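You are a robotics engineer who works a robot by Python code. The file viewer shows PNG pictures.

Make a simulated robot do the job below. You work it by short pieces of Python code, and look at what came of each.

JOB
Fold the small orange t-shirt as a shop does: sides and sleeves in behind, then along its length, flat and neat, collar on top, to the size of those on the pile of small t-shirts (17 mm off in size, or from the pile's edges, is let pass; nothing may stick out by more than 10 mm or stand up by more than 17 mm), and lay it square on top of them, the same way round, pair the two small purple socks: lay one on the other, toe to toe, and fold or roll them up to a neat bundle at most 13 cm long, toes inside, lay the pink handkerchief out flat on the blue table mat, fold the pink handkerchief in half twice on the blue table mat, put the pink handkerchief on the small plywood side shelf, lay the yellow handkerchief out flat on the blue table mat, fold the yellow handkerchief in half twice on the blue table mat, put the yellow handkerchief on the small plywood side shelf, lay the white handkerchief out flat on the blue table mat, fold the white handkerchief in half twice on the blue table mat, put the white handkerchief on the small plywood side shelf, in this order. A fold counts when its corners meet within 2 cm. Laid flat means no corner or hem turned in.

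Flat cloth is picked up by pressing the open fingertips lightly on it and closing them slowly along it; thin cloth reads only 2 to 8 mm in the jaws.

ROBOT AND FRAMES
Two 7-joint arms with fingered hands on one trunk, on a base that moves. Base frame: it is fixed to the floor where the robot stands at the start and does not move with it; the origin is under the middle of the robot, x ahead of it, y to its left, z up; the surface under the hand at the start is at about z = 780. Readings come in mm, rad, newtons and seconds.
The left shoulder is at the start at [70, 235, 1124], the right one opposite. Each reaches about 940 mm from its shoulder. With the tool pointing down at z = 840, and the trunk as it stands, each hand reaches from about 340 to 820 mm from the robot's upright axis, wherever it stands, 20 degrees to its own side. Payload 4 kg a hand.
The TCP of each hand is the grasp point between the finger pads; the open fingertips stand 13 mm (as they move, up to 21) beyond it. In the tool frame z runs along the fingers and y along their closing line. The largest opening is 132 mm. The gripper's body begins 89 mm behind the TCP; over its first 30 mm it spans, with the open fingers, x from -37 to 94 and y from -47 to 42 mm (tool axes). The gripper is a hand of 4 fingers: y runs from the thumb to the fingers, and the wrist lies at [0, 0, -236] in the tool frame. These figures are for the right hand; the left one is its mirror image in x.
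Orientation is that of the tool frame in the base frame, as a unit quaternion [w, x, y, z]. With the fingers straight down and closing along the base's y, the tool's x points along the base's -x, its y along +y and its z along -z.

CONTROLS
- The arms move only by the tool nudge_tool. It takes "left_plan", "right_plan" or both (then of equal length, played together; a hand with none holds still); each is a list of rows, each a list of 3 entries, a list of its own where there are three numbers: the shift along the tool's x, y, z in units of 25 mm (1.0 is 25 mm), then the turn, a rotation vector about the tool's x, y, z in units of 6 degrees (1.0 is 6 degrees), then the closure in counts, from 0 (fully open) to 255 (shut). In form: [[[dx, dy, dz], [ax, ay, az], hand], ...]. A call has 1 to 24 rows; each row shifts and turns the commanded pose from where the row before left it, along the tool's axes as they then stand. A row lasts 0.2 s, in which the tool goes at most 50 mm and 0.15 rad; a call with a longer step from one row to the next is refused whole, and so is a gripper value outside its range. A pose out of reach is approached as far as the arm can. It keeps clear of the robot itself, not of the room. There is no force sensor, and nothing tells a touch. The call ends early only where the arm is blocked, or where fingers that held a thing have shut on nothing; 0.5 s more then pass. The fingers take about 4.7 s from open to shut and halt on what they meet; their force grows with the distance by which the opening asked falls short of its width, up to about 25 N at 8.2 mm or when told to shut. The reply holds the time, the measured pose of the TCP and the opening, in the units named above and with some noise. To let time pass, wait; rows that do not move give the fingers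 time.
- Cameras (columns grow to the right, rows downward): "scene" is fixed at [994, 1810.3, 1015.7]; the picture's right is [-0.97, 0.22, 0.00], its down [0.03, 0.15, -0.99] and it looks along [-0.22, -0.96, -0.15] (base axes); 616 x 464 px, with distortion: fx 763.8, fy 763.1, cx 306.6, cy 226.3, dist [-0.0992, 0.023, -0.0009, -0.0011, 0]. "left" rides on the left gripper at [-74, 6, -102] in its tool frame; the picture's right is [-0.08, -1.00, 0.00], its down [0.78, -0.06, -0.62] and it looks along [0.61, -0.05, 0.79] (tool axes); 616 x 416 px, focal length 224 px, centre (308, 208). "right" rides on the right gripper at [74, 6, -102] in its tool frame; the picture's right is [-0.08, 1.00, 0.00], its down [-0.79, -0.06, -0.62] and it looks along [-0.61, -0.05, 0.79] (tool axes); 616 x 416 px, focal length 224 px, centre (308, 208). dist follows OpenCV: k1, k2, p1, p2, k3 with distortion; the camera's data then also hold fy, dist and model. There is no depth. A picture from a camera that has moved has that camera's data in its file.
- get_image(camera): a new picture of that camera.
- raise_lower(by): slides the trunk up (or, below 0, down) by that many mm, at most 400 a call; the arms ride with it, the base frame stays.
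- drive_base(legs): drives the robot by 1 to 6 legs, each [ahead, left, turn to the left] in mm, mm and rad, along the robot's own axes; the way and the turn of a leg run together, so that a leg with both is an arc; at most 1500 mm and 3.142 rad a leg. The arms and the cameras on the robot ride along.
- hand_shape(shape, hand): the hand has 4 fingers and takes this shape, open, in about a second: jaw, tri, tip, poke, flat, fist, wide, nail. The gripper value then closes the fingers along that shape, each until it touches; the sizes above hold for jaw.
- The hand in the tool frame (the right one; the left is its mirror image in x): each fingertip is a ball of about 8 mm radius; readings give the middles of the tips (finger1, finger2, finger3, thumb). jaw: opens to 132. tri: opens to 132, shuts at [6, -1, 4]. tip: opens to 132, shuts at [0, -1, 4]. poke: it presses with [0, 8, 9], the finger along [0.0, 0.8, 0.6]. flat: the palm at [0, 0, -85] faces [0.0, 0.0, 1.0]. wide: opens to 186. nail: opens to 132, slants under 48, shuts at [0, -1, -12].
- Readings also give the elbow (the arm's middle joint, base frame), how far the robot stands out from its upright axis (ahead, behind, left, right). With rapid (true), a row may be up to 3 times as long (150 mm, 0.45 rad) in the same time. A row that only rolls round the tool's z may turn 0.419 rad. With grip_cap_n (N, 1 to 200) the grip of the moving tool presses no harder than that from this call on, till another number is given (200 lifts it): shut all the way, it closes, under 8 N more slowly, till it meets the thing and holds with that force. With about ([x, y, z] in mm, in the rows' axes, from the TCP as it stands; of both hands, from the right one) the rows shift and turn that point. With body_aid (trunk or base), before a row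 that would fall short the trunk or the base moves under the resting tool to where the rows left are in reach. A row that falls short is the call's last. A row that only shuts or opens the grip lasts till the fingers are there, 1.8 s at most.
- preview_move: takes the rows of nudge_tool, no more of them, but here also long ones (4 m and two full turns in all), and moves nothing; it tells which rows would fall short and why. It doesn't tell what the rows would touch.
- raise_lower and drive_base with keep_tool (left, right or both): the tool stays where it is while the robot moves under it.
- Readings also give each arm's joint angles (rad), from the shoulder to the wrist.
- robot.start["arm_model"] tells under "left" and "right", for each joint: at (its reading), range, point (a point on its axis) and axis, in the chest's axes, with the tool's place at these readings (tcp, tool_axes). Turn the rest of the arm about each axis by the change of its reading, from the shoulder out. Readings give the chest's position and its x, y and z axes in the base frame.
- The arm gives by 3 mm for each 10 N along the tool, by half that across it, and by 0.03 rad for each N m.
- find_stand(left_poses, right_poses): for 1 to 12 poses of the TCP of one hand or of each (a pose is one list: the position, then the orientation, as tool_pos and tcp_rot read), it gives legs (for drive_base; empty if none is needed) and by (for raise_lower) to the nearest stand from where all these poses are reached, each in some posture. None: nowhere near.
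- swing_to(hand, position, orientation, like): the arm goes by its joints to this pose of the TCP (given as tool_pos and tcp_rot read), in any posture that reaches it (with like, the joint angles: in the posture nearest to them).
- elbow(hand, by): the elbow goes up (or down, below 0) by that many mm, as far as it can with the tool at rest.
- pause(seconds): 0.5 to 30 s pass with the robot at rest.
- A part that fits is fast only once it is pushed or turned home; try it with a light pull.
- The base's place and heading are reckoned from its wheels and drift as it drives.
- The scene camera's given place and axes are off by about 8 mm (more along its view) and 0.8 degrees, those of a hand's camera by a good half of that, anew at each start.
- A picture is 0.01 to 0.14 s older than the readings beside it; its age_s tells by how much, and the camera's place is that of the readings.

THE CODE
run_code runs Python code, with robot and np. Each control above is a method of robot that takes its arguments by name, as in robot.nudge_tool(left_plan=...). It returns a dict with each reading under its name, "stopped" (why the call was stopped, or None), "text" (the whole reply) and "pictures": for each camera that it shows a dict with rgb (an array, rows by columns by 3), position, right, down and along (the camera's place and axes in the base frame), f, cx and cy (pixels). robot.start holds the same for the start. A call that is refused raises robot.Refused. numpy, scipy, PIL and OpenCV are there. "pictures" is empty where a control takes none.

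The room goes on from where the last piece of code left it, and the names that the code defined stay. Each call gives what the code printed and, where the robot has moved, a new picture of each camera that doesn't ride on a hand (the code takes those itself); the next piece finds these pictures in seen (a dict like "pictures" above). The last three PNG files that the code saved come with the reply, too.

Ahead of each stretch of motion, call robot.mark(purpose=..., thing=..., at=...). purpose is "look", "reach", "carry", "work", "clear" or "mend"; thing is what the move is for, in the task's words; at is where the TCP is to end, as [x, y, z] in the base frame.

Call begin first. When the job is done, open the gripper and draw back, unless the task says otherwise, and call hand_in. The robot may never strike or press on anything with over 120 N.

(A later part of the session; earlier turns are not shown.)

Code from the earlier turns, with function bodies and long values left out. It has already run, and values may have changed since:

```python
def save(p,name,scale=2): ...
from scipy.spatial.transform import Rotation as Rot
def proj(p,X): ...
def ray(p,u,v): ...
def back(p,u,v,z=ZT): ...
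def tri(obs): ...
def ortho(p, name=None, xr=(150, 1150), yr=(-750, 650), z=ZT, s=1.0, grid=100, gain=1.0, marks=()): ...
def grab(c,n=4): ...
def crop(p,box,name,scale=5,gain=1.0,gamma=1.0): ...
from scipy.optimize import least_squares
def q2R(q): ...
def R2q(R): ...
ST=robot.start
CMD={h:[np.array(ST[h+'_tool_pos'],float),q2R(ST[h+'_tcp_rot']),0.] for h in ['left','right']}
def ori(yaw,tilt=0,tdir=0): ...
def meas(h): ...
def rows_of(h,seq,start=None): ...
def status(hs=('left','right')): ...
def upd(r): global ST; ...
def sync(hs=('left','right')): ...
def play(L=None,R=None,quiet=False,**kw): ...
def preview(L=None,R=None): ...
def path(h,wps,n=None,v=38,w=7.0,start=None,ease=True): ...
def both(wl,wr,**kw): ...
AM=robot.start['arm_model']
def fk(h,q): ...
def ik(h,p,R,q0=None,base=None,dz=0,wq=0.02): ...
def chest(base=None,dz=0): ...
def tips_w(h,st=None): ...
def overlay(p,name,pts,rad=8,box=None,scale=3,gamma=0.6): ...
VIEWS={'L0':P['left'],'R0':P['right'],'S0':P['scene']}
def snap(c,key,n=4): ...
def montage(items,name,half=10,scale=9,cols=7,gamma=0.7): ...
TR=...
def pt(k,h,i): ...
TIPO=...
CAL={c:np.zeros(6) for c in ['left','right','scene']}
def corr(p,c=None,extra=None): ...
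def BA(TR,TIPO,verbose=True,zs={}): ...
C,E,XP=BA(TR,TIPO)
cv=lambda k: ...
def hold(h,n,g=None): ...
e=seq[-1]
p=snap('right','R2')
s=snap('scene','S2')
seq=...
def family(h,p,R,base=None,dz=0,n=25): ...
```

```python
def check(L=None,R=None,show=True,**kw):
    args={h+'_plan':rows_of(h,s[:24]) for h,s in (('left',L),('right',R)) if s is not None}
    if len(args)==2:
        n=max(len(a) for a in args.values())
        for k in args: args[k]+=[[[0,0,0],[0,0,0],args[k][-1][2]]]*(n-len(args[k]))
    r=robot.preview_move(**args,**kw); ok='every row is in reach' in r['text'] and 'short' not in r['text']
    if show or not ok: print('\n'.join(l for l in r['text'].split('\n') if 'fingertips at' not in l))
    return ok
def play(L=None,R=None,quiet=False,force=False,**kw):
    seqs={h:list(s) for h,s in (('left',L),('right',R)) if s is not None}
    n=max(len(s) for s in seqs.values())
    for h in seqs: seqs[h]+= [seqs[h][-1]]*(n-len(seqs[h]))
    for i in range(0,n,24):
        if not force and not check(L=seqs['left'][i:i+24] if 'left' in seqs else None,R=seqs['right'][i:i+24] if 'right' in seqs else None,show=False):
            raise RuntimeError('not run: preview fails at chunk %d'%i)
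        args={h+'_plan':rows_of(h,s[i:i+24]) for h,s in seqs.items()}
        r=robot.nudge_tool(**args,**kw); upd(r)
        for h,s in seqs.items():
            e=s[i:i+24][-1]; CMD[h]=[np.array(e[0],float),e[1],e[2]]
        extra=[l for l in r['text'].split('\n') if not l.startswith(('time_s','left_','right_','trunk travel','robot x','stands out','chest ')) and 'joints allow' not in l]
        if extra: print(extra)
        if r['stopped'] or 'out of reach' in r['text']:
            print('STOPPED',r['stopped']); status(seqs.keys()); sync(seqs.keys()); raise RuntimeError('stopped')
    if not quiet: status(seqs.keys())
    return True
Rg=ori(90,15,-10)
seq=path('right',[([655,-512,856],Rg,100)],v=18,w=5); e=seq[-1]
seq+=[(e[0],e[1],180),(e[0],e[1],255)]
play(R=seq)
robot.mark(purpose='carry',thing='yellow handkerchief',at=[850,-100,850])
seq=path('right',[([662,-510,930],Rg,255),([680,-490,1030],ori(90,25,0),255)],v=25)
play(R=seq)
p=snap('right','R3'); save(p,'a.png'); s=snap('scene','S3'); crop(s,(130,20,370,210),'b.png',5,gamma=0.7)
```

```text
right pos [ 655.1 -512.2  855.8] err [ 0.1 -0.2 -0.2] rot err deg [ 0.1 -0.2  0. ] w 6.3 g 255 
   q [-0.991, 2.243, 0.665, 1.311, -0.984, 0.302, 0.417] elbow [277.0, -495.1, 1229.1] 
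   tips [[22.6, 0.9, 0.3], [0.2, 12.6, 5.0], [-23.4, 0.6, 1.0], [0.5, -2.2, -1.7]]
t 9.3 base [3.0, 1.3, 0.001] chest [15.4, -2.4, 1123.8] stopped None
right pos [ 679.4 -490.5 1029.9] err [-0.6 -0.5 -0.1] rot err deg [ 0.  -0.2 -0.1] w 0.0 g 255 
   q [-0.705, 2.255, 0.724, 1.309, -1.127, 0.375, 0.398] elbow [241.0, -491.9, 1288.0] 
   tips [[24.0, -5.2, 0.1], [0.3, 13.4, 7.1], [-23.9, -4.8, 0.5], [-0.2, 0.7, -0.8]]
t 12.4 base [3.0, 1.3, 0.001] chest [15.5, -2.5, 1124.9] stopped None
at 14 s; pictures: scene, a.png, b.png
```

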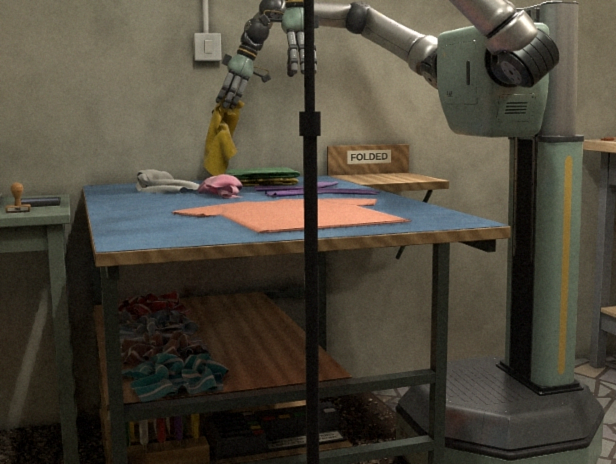

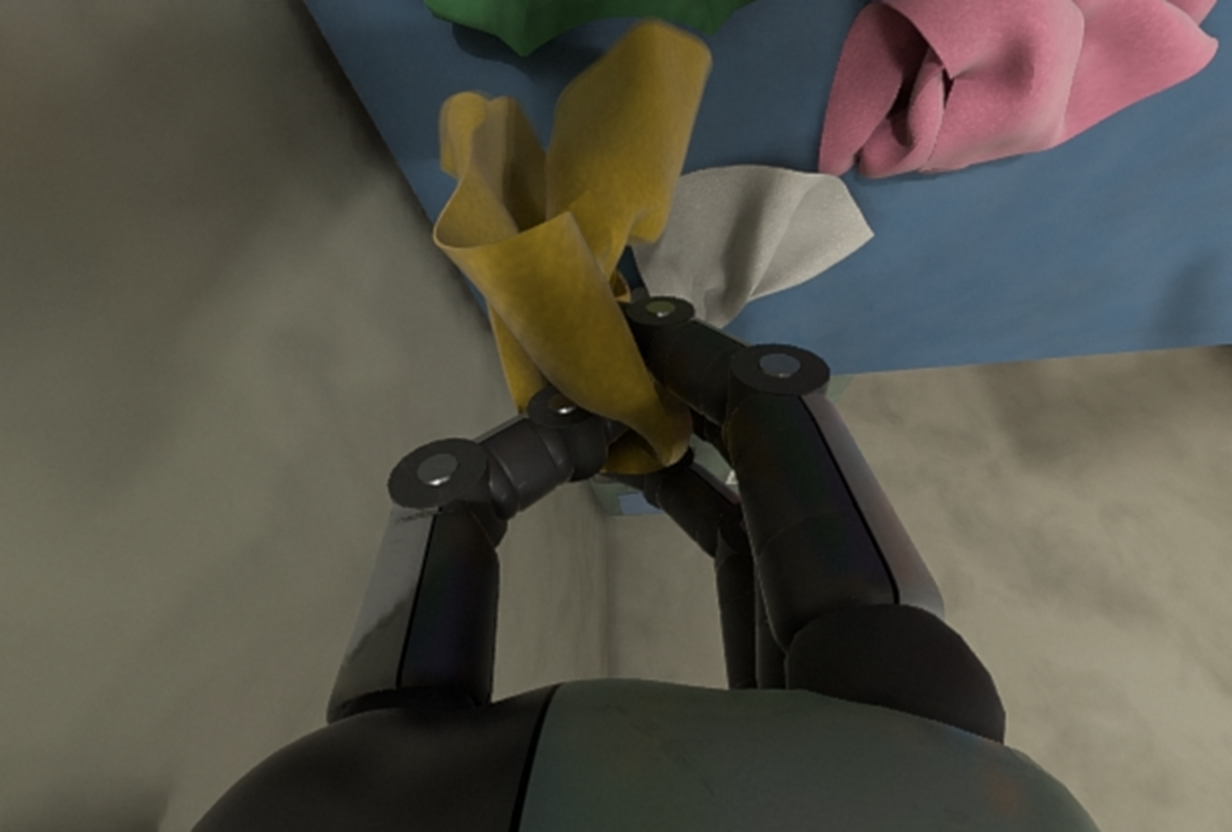

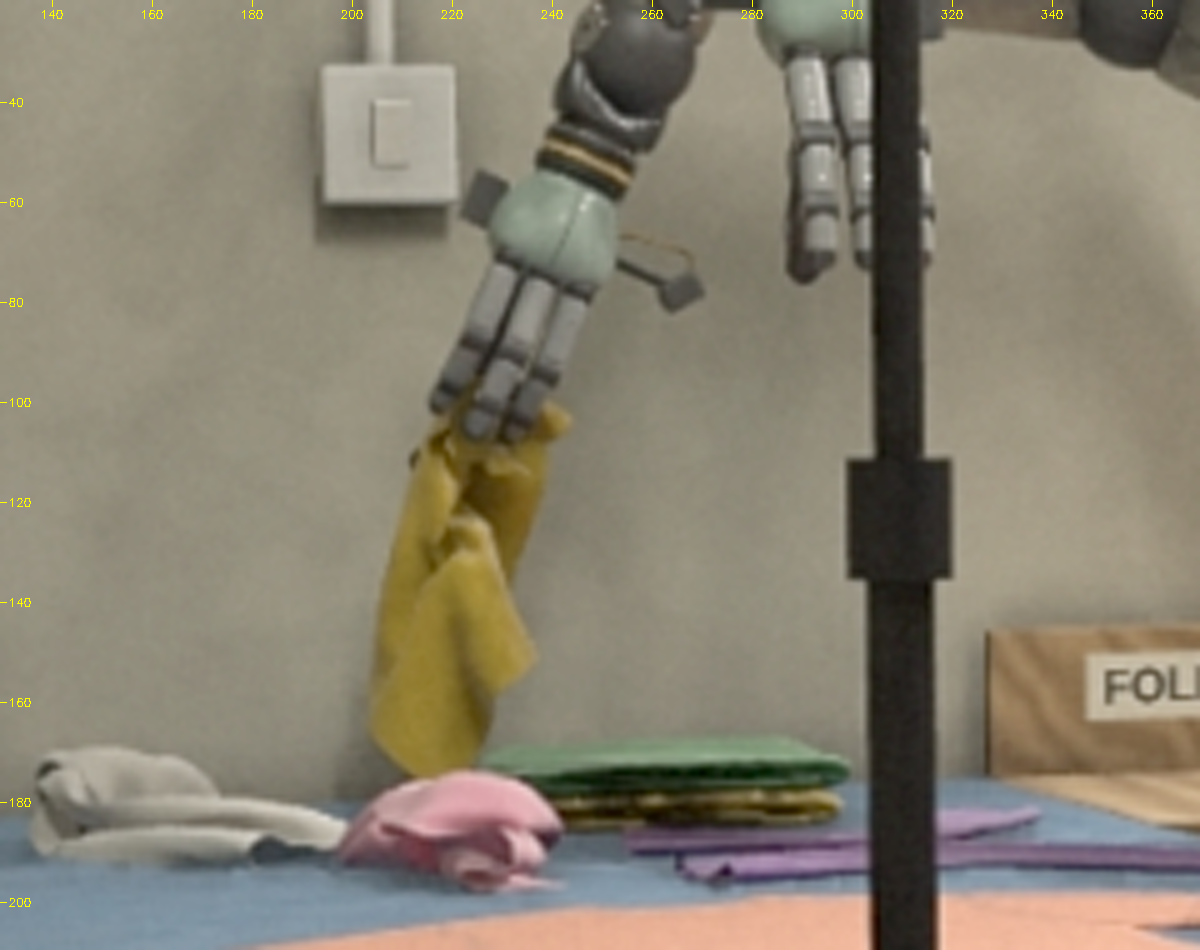

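```python
sl=path('left',[([500,190,1040],ori(180),150)],n=17)
sr=path('right',[([730,-420,1095],ori(90,35,5),255),([860,-200,1095],ori(100,50,10),255),([900,-95,1010],ori(100,54,10),255)],n=21)
print(check(L=sl,R=sr))
sr2=path('right',[([880,-95,940],ori(100,48,10),255),([800,-100,835],ori(100,35,10),255)],v=28,start=sr[-1])
print(len(sr2))
full=path('right',[([730,-420,1095],ori(90,35,5),255),([860,-200,1095],ori(100,50,10),255),([900,-95,1010],ori(100,54,10),255),([880,-95,940],ori(100,48,10),255),([800,-100,835],ori(100,35,10),255)],n=24)
print(max(np.linalg.norm(r[0])*25 for r in rows_of('right',full)))
print(check(L=sl,R=full))
```

```text
right hand would fall short: row 13, 14, 15, 16, 17, 18, 19, 20 (row 13: joint 1, 2 at its end (1 is at the shoulder); short by 22.0 mm and 0.017 rad; another posture of the arm reaches the last pose; with body_aid the robot looks for a place from which the rows are in reach)
False
10
37.31511275537625
right hand would fall short: row 11, 12, 13, 14, 15, 16 (row 11: joint 1, 2 at its end (1 is at the shoulder); short by 30.0 mm and 0.035 rad; another posture of the arm reaches the last pose; with body_aid the robot looks for a place from which the rows are in reach)
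False
at 14 s; pictures: scene
```

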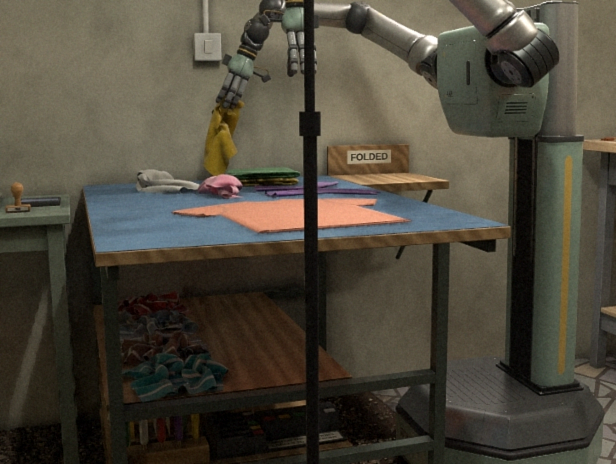

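```python
S=cv('S0')
def at_y(p,u,v,y):
    d=ray(p,u,v); return p['position']+d*(y-p['position'][1])/d[1]
def at_x(p,u,v,x):
    d=ray(p,u,v); return p['position']+d*(x-p['position'][0])/d[0]
print('corner NL',back(S,510,226.5,783),'FL',back(S,95,252,783))
for y in [440,400]: print(y,at_y(S,449,250,y),at_y(S,445,440,y),at_y(S,495,245,y),at_y(S,101,280,y))
for y in [-620,-560]: print(y,at_y(S,327,280,y))
print('shelf board',back(S,351,377,400),back(S,262,293,400))
crop(VIEWS['S0'],(280,200,616,464),'a.png',4,gamma=0.6)
crop(VIEWS['L0'],(160,200,480,330),'b.png',4,gamma=0.6)
```

```text
corner NL [264.6 493.5 783. ] FL [1040.4  522.9  783. ]
440 [368.2 440.  733. ] [367.1 440.  330.1] [267.5 440.  737.3] [1036.1  440.   716.5]
400 [350.1 400.  724.6] [348.9 400.  310. ] [246.4 400.  729.1] [1037.4  400.   707.7]
-620 [ 331.5 -620.   434.6]
-560 [ 347.7 -560.   449. ]
shelf board [500.1 206.7 400. ] [ 551.3 -641.1  400. ]
at 14 s; pictures: a.png, b.png
```

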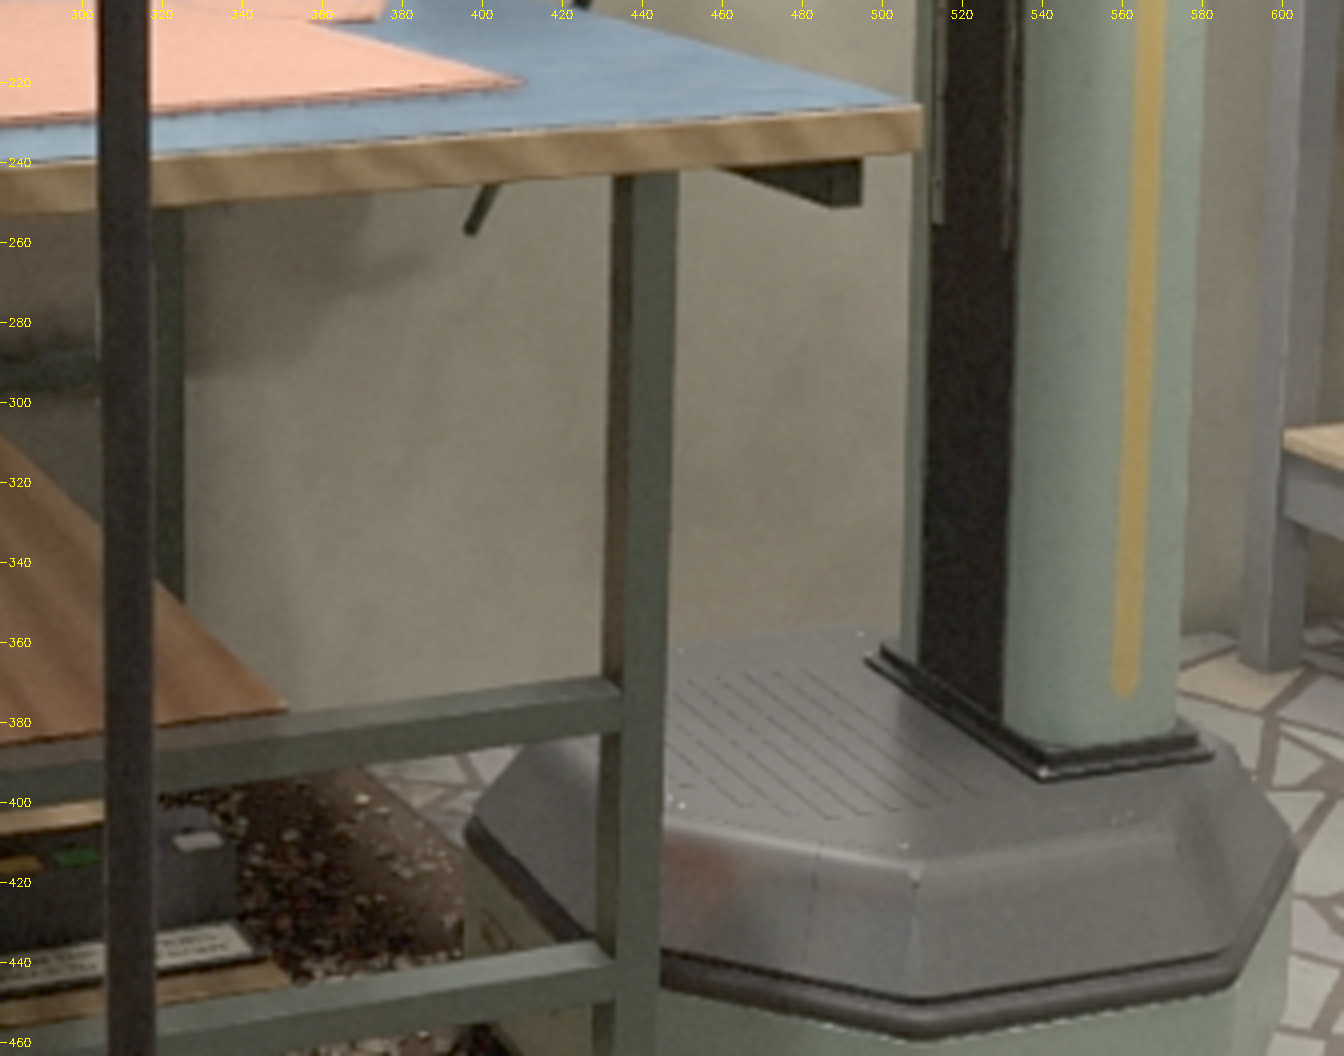

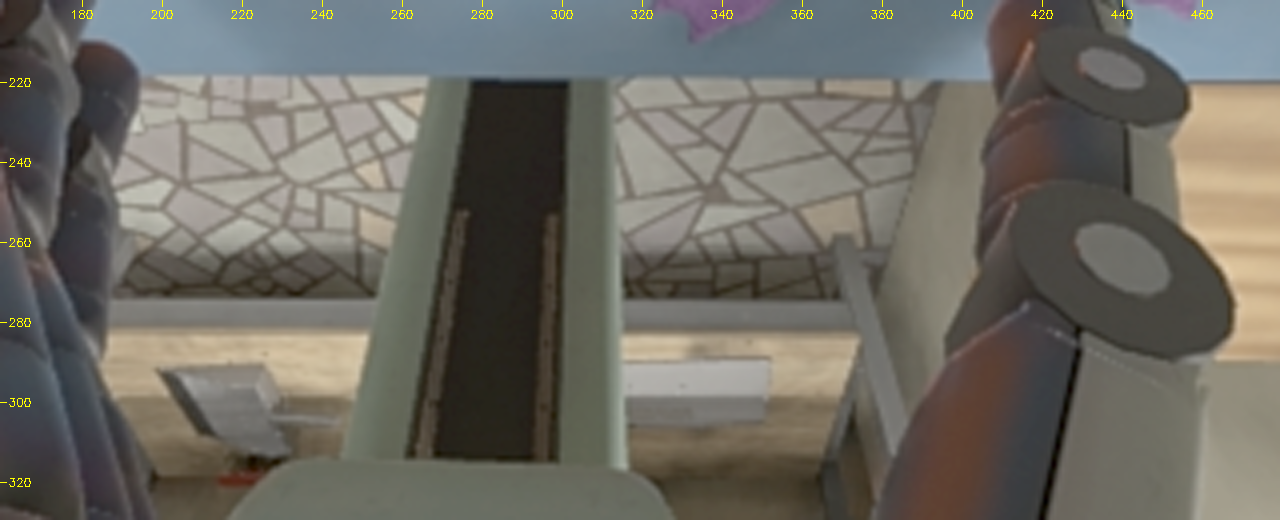

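```python
sl=path('left',[([510,235,1040],ori(180),150)],n=16)
sr=path('right',[([690,-450,1085],ori(90,32,0),255),([700,-380,1095],ori(90,35,0),255)],n=16)
play(L=sl,R=sr)
def drive(legs,**kw):
    r=robot.drive_base(legs=legs,**kw); upd(r); 
    print([l for l in r['text'].split('\n') if not l.startswith(('time_s','left_','right_','trunk travel','chest ')) and 'joints allow' not in l])
    sync(); status()
snap('left','L4')
drive([[0,160,0]])
p=snap('left','L5'); save(p,'a.png'); ortho(cv('L5'),'b.png',z=786,xr=(200,1100),yr=(-650,550),s=1.1)
```

```text
left pos [ 508.1  236.7 1038.7] err [-1.9  1.7 -1.3] rot err deg [-0.2 -0.3 -0.2] w 53.2 g 150 
   q [2.553, 0.618, -2.241, 1.843, -1.349, 0.71, -0.532] elbow [251.0, 417.0, 1361.0] 
   tips [[-23.4, 34.7, 4.8], [-0.1, 36.1, 5.5], [22.7, 35.0, 4.1], [-0.1, -36.2, 4.2]]
right pos [ 699.6 -380.2 1095.3] err [-0.4 -0.2  0.3] rot err deg [-0.2 -0.3  0.3] w 0.0 g 255 
   q [-0.635, 2.307, 0.846, 1.539, -1.084, 0.22, 0.679] elbow [234.9, -476.9, 1314.0] 
   tips [[23.2, -6.9, -0.7], [0.3, 13.4, 7.1], [-23.9, -4.8, 0.5], [0.3, 1.0, -0.6]]
t 18.1 base [3.0, 1.3, 0.001] chest [15.0, -0.6, 1125.2] stopped None
['robot x, y, heading: [-3.0, 102.9, 0.004]', 'stands out: [730.0, 290.0, 500.0, 560.0]', "stopped in leg 1: the robot was blocked (the scanner: something stands in the base's way); the commanded pose is now the measured one"]
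left pos [ 507.3  338.8 1038.4] err [0. 0. 0.] rot err deg [0. 0. 0.] w 53.2 g 150 
   q [2.553, 0.618, -2.241, 1.843, -1.349, 0.71, -0.531] elbow [249.9, 519.0, 1361.2] 
   tips [[-23.4, 34.7, 4.8], [-0.1, 36.1, 5.5], [22.7, 35.0, 4.1], [-0.1, -36.2, 4.2]]
right pos [ 697.4 -277.9 1095.1] err [0. 0. 0.] rot err deg [0. 0. 0.] w 0.0 g 255 
   q [-0.634, 2.306, 0.846, 1.543, -1.084, 0.218, 0.681] elbow [232.9, -375.0, 1314.1] 
   tips [[23.2, -6.9, -0.7], [0.3, 13.4, 7.1], [-23.9, -4.8, 0.5], [0.3, 1.0, -0.6]]
t 24.7 base [-3.0, 102.9, 0.004] chest [13.8, 102.2, 1125.1] stopped stopped in leg 1: the robot was blocked (the scanner: something stands in the base's way); the commanded pose is now the measured one
at 27 s; pictures: scene, a.png, b.png
```

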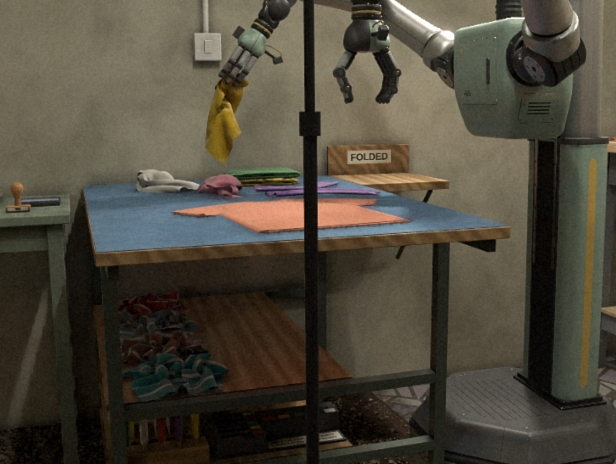

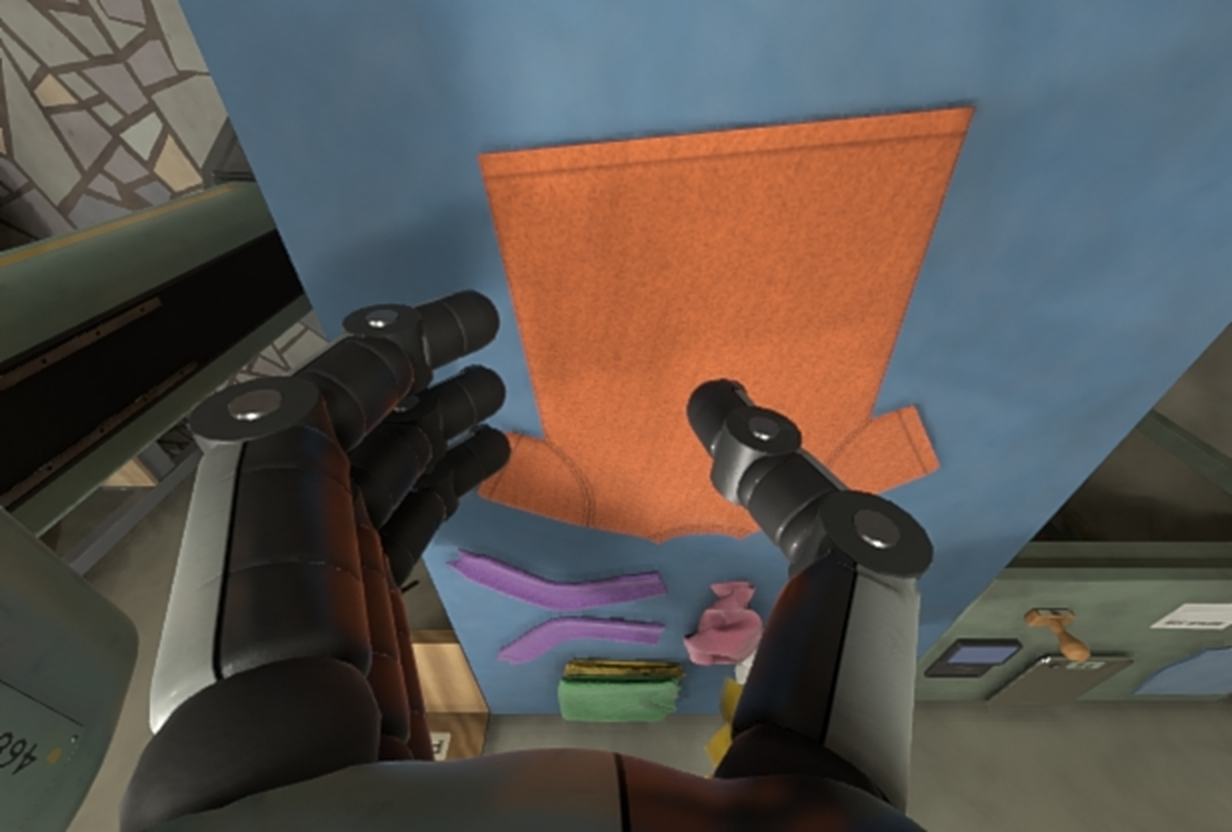

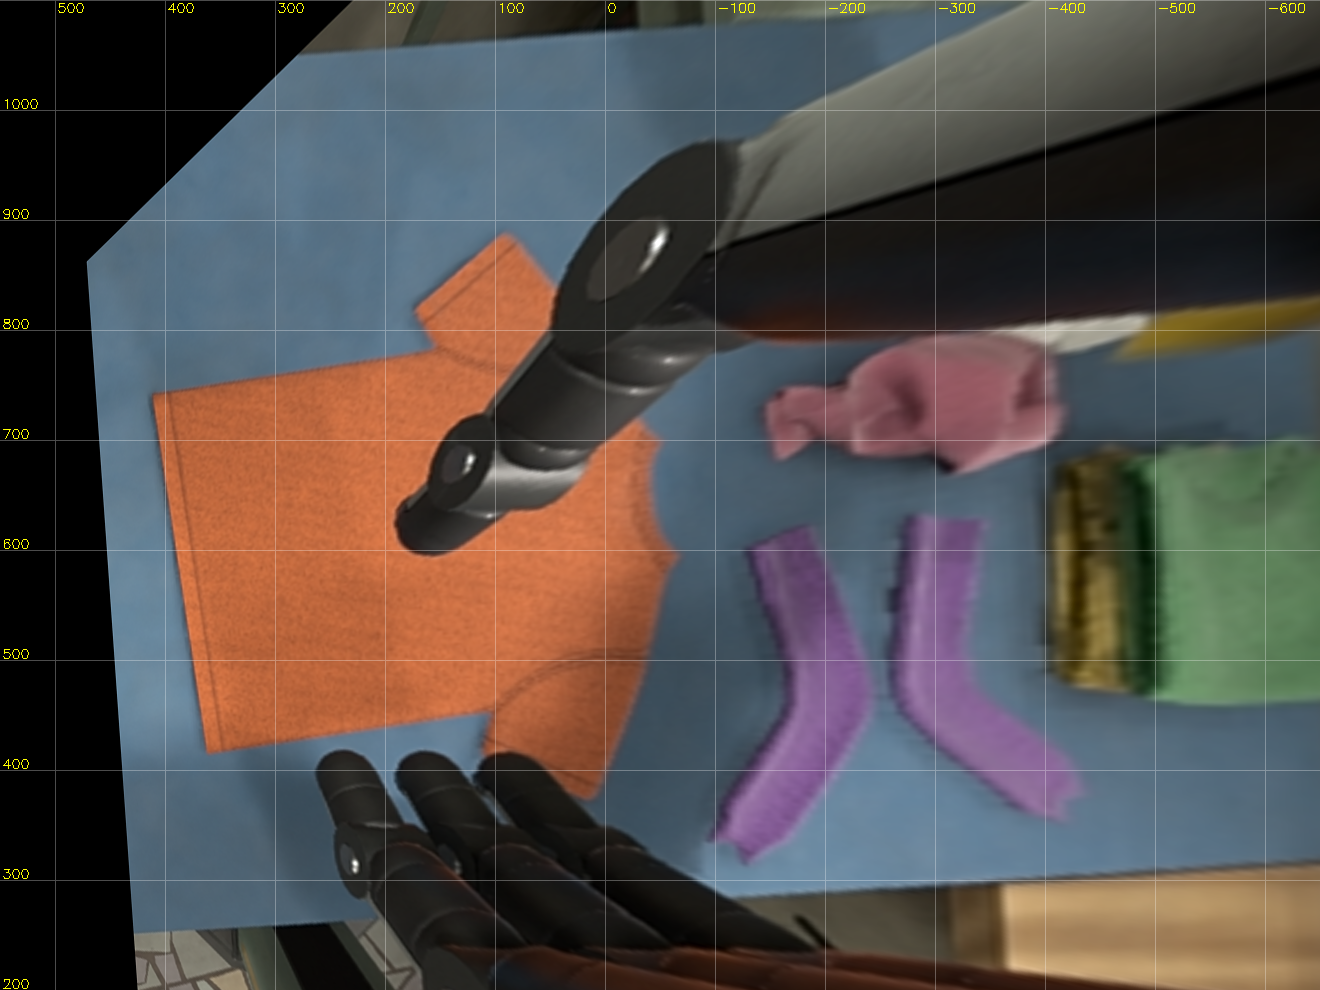

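```python
s=snap('scene','S5')
crop(s,(330,280,616,464),'a.png',4,gamma=0.5)
crop(VIEWS['L0'],(0,80,200,400),'b.png',4,gamma=0.6)
crop(VIEWS['L4'],(0,0,308,300),'c.png',4,gamma=0.6)
for uv in [(15,198),(30,258),(72,225),(72,325),(0,250)]: print(uv,back(cv('L0'),*uv,0),back(cv('L0'),*uv,400))
```

```text
(15, 198) [-318.2 1805.1    0. ] [  -2.5 1194.2  400. ]
(30, 258) [-928.3 2105.3    0. ] [-410.9 1395.1  400. ]
(72, 225) [-536.8 1566.9    0. ] [-148.8 1034.7  400. ]
(72, 325) [-2070.1  2397.4     0. ] [-1175.1  1590.6   400. ]
(0, 250) [-844.9 2275.5    0. ] [-355. 1509.  400.]
at 28 s; pictures: a.png, b.png, c.png
```

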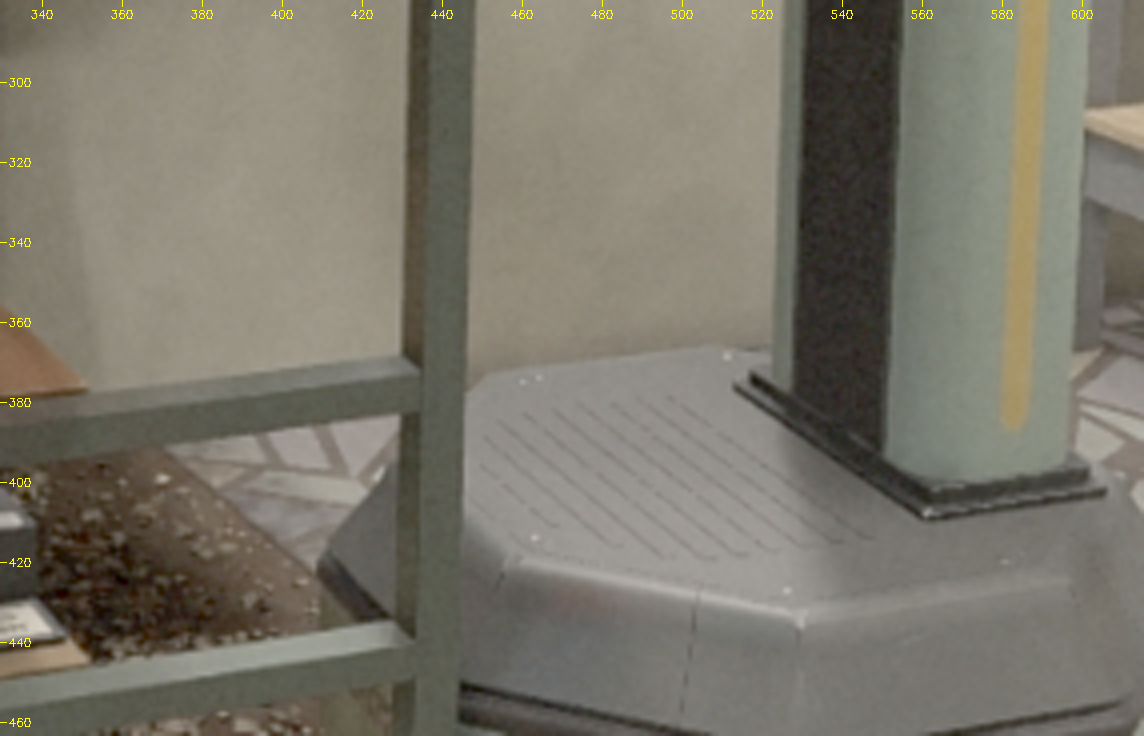

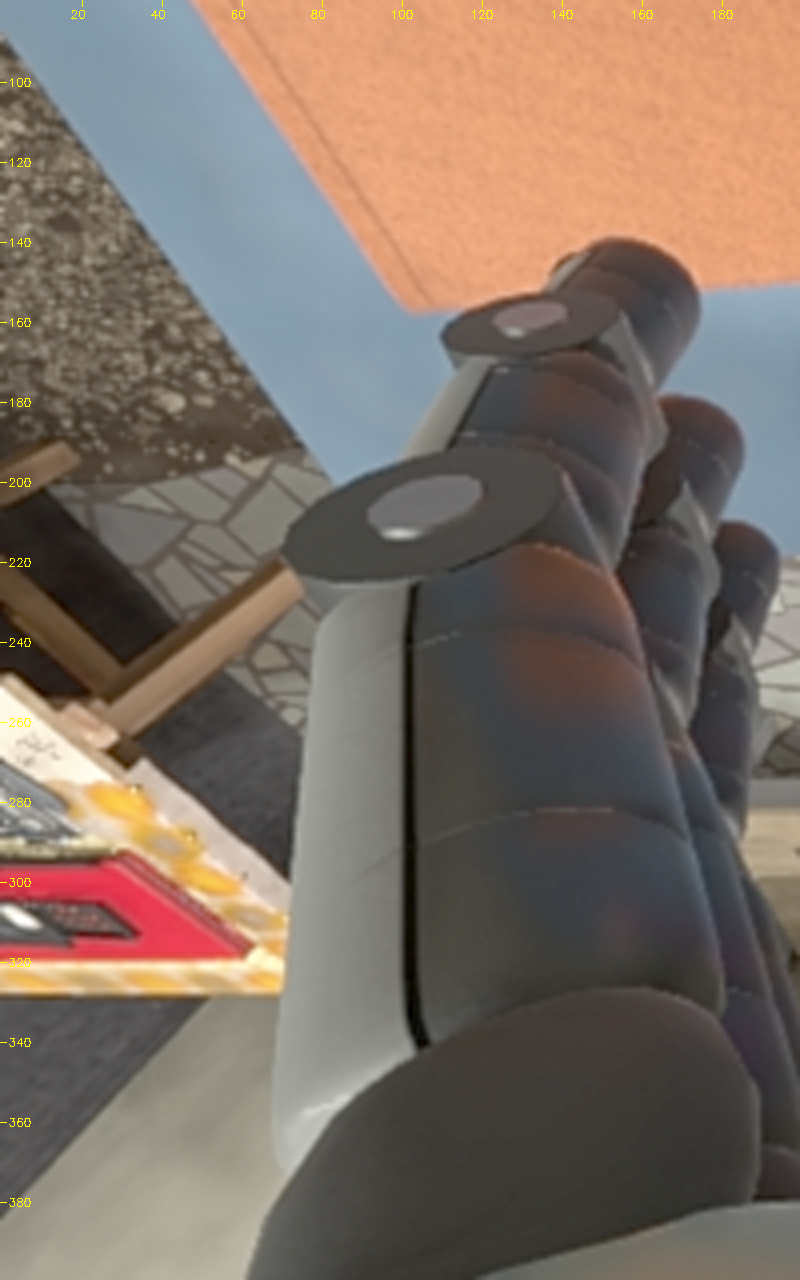

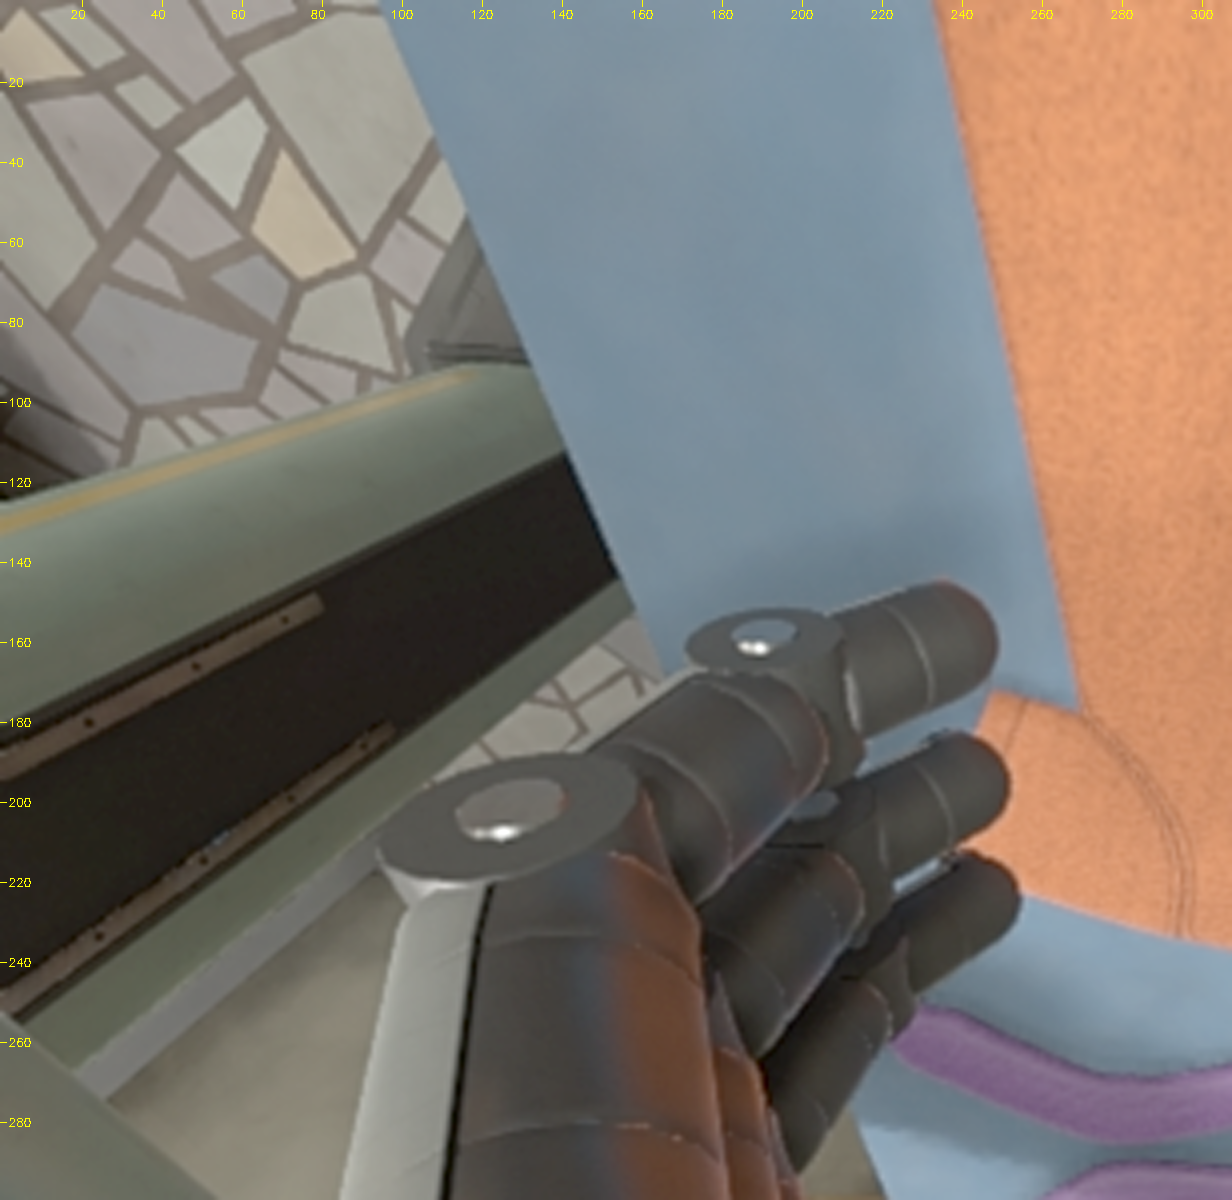

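```python
S0_=cv('S0'); S5_=dict(cv('S5')); S5_['position']=S5_['position']-np.array([-6,101.6,0])
for a,b in [((508.5,414),(530,432)),((396,406),(409,420)),((540.5,394),(561.5,408.5)),((496,364),(513.5,376)),((446,403.5),(457,419))]:
    print(tri([(S0_,*a),(S5_,*b)]))
for z in [250,300,350]:
    print(z,[back(S0_,u,v,z) for u,v in [(396,406),(446,443),(510,451),(588,440),(603,412)]])
print(ST['stands out'])
```

```text
(array([ 98.2, 215.3, 261.2]), [array([-0.8,  1. ]), array([ 0.8, -1. ])])
(array([ 227.8, -228. ,  124.2]), [array([-0.6,  0.6]), array([ 0.6, -0.6])])
(array([-103.1,   30.9,  221.5]), [array([-0.4,  0.6]), array([ 0.5, -0.7])])
(array([ -77.7, -185.4,  239.8]), [array([-0.4,  0.5]), array([ 0.4, -0.6])])
(array([  53. , -266.8,   93.2]), [array([-2.3,  1.6]), array([ 2.4, -1.7])])
250 [array([332.4,  55.6, 250. ]), array([298.9, 296.2, 250. ]), array([178.5, 376.7, 250. ]), array([-21.9, 380. , 250. ]), array([-153.6,  248.6,  250. ])]
300 [array([375.2, 169.8, 300. ]), array([343.9, 394.7, 300. ]), array([231.3, 470. , 300. ]), array([ 44. , 473.1, 300. ]), array([-79.2, 350.2, 300. ])]
350 [array([418., 284., 350.]), array([388.9, 493.2, 350. ]), array([284.2, 563.3, 350. ]), array([109.9, 566.1, 350. ]), array([ -4.7, 451.8, 350. ])]
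[730.0, 290.0, 500.0, 560.0]
at 28 s; pictures: none, as the robot has not moved
```

```python
def pose(p,R): return [float(v) for v in p]+R2q(R)
r=robot.find_stand(left_poses=[pose([735,390,795],ori(188))],right_poses=[pose([850,122,795],ori(215))]); print(r['text'])
r=robot.find_stand(left_poses=[pose([735,390,795],ori(188)),pose([425,340,795],ori(188))],right_poses=[pose([850,122,795],ori(215)),pose([397,58,795],ori(165))]); print(r['text'])
ortho(cv('L4'),'a.png',z=786,xr=(330,930),yr=(-120,440),s=2,grid=50)
ortho(cv('L5'),'b.png',z=786,xr=(330,930),yr=(-120,440),s=2,grid=50)
ortho(cv('L4'),'c.png',z=818,xr=(420,740),yr=(-640,-340),s=3,grid=50,gain=1.3)
```

```text
legs: None
by: None
legs: None
by: None
at 28 s; pictures: scene, a.png, b.png, c.png
```

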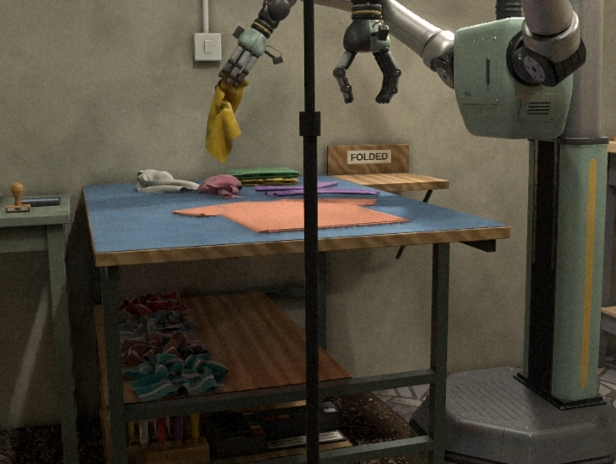

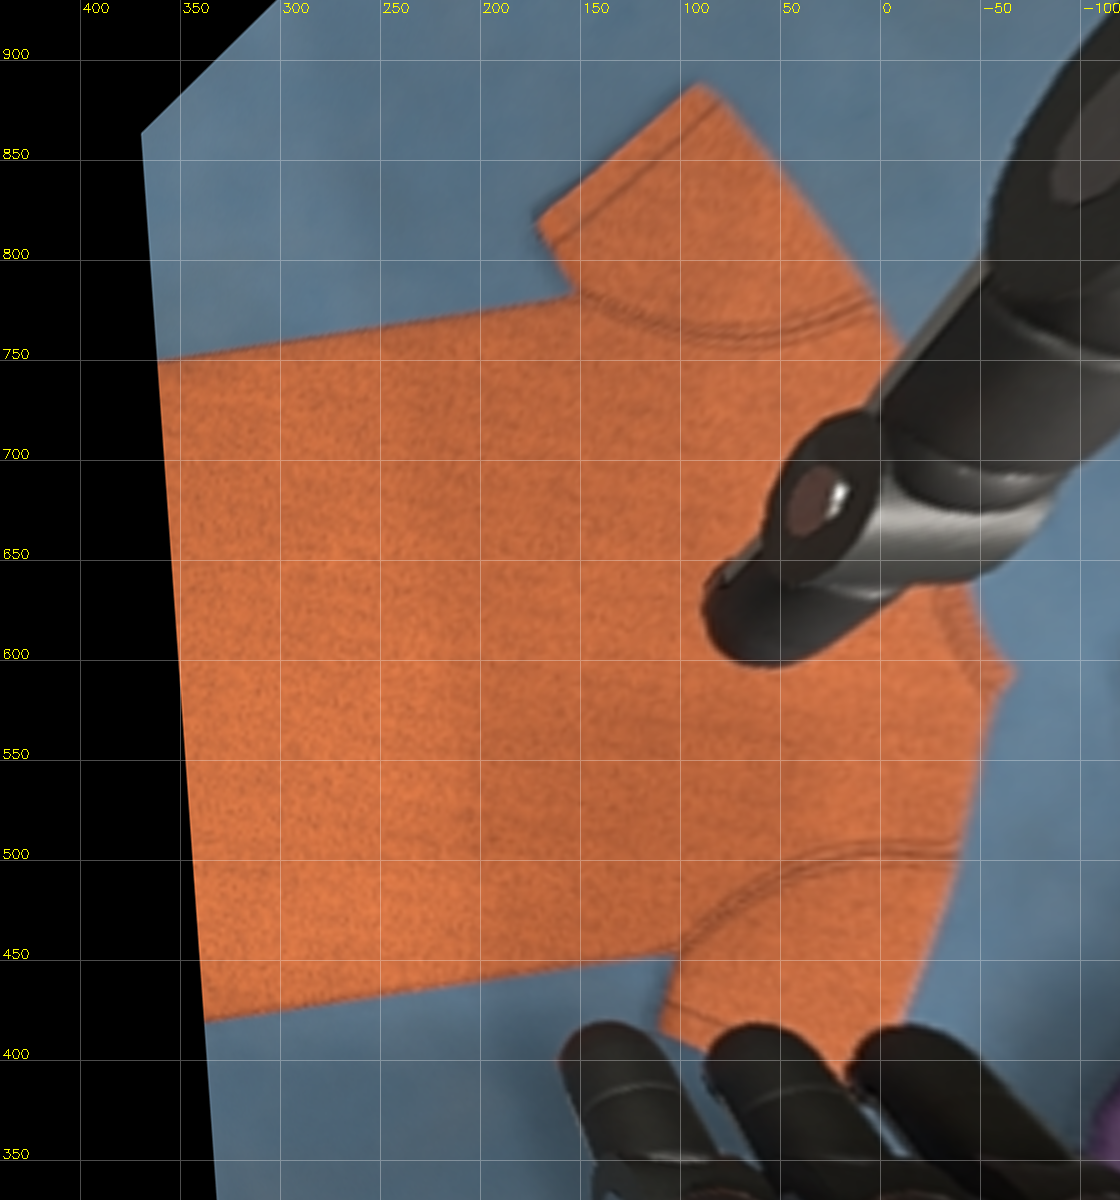

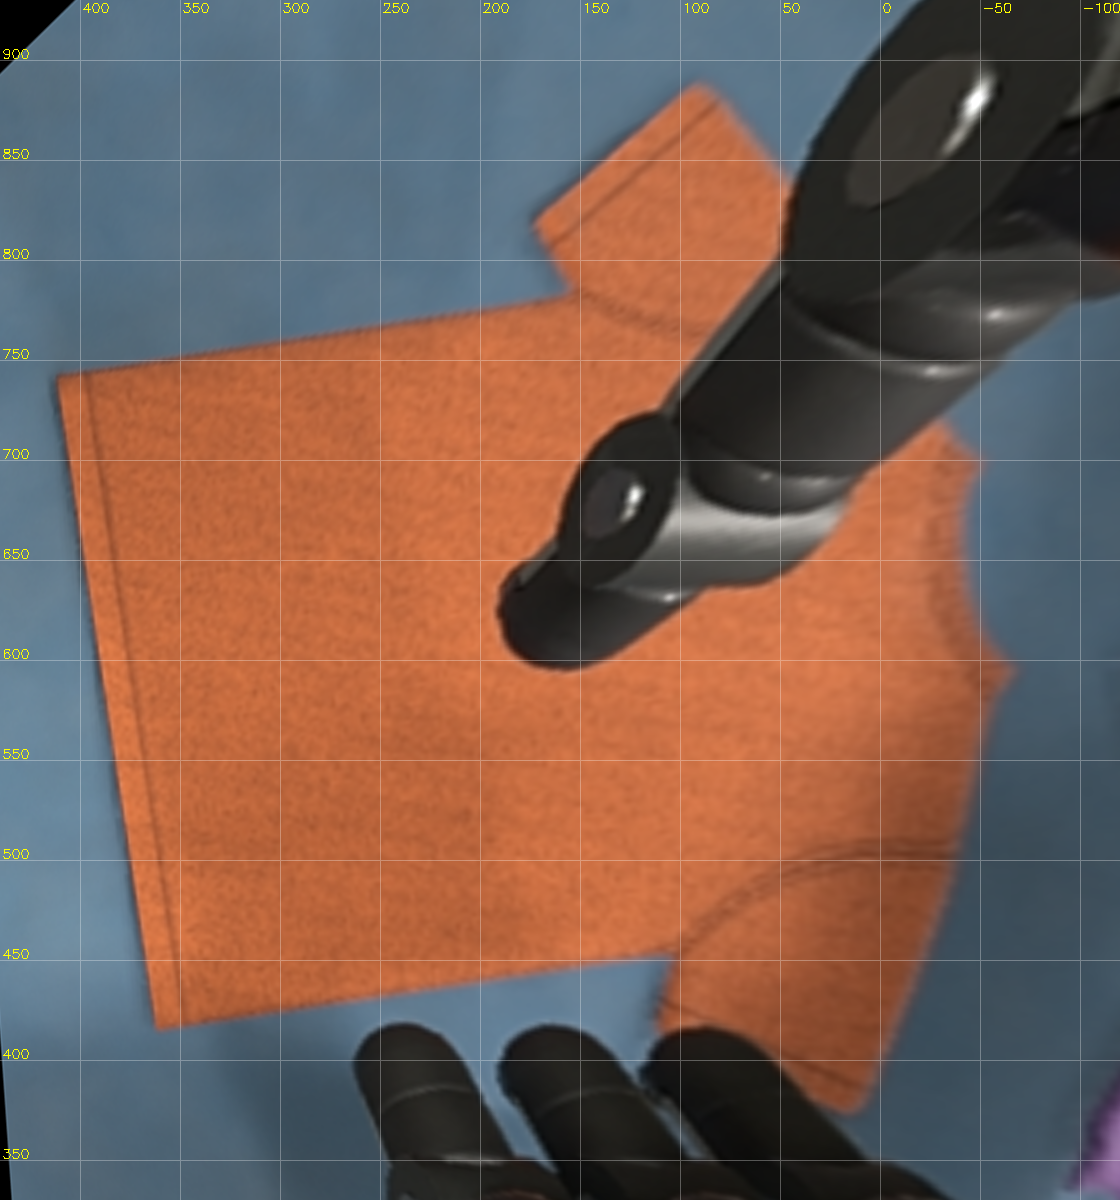

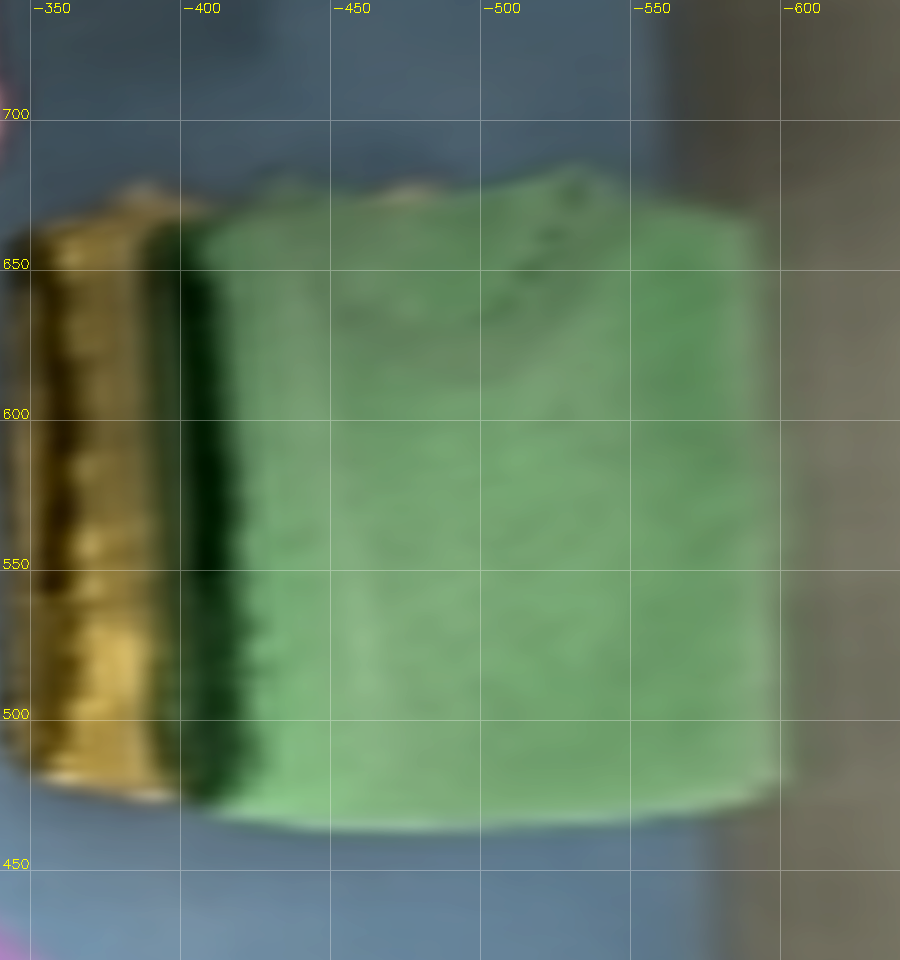

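```python
for p_,R__ in [([850,-130,795],ori(180)),([780,-130,795],ori(180)),([750,-130,795],ori(180)),([720,-130,795],ori(180)),([850,122,795],ori(215)),([850,122,795],ori(130,45,20)),([655,-500,830],ori(90))]:
    r=robot.find_stand(right_poses=[pose(p_,R__)]); print(p_,r['text'].replace('\n',' '))
for p_,R__ in [([735,390,795],ori(188)),([700,390,795],ori(188)),([425,340,795],ori(188)),([330,340,795],ori(188)),([280,340,795],ori(188))]:
    r=robot.find_stand(left_poses=[pose(p_,R__)]); print(p_,r['text'].replace('\n',' '))
for p_,R__ in [([397,58,795],ori(165)),([330,58,795],ori(165)),([280,58,795],ori(165)),([280,-20,795],ori(165))]:
    r=robot.find_stand(right_poses=[pose(p_,R__)]); print(p_,r['text'].replace('\n',' '))
```

```text
[850, -130, 795] legs: [[150.0, -225.0, 0.0], [0.0, 0.0, 0.524]] by: 0.0
[780, -130, 795] legs: [[150.0, -225.0, 0.0], [0.0, 0.0, 0.262]] by: 0.0
[750, -130, 795] legs: [[75.0, -150.0, 0.0], [0.0, 0.0, 0.262]] by: 0.0
[720, -130, 795] legs: [[150.0, -225.0, 0.0]] by: 0.0
[850, 122, 795] legs: [[150.0, -225.0, 0.0], [0.0, 0.0, 1.047]] by: 0.0
[850, 122, 795] legs: [[0.0, -75.0, 0.0], [0.0, 0.0, 0.524]] by: -100.0
[655, -500, 830] legs: [[75.0, -150.0, 0.0]] by: 0.0
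[735, 390, 795] legs: [[150.0, -225.0, 0.0], [0.0, 0.0, -0.262]] by: 0.0
[700, 390, 795] legs: [[150.0, -225.0, 0.0]] by: 0.0
[425, 340, 795] legs: [] by: 0.0
[330, 340, 795] legs: [] by: 0.0
[280, 340, 795] legs: [] by: 100.0
[397, 58, 795] legs: [] by: 0.0
[330, 58, 795] legs: [] by: 0.0
[280, 58, 795] legs: [] by: 0.0
[280, -20, 795] legs: [] by: 100.0
at 28 s; pictures: scene
```

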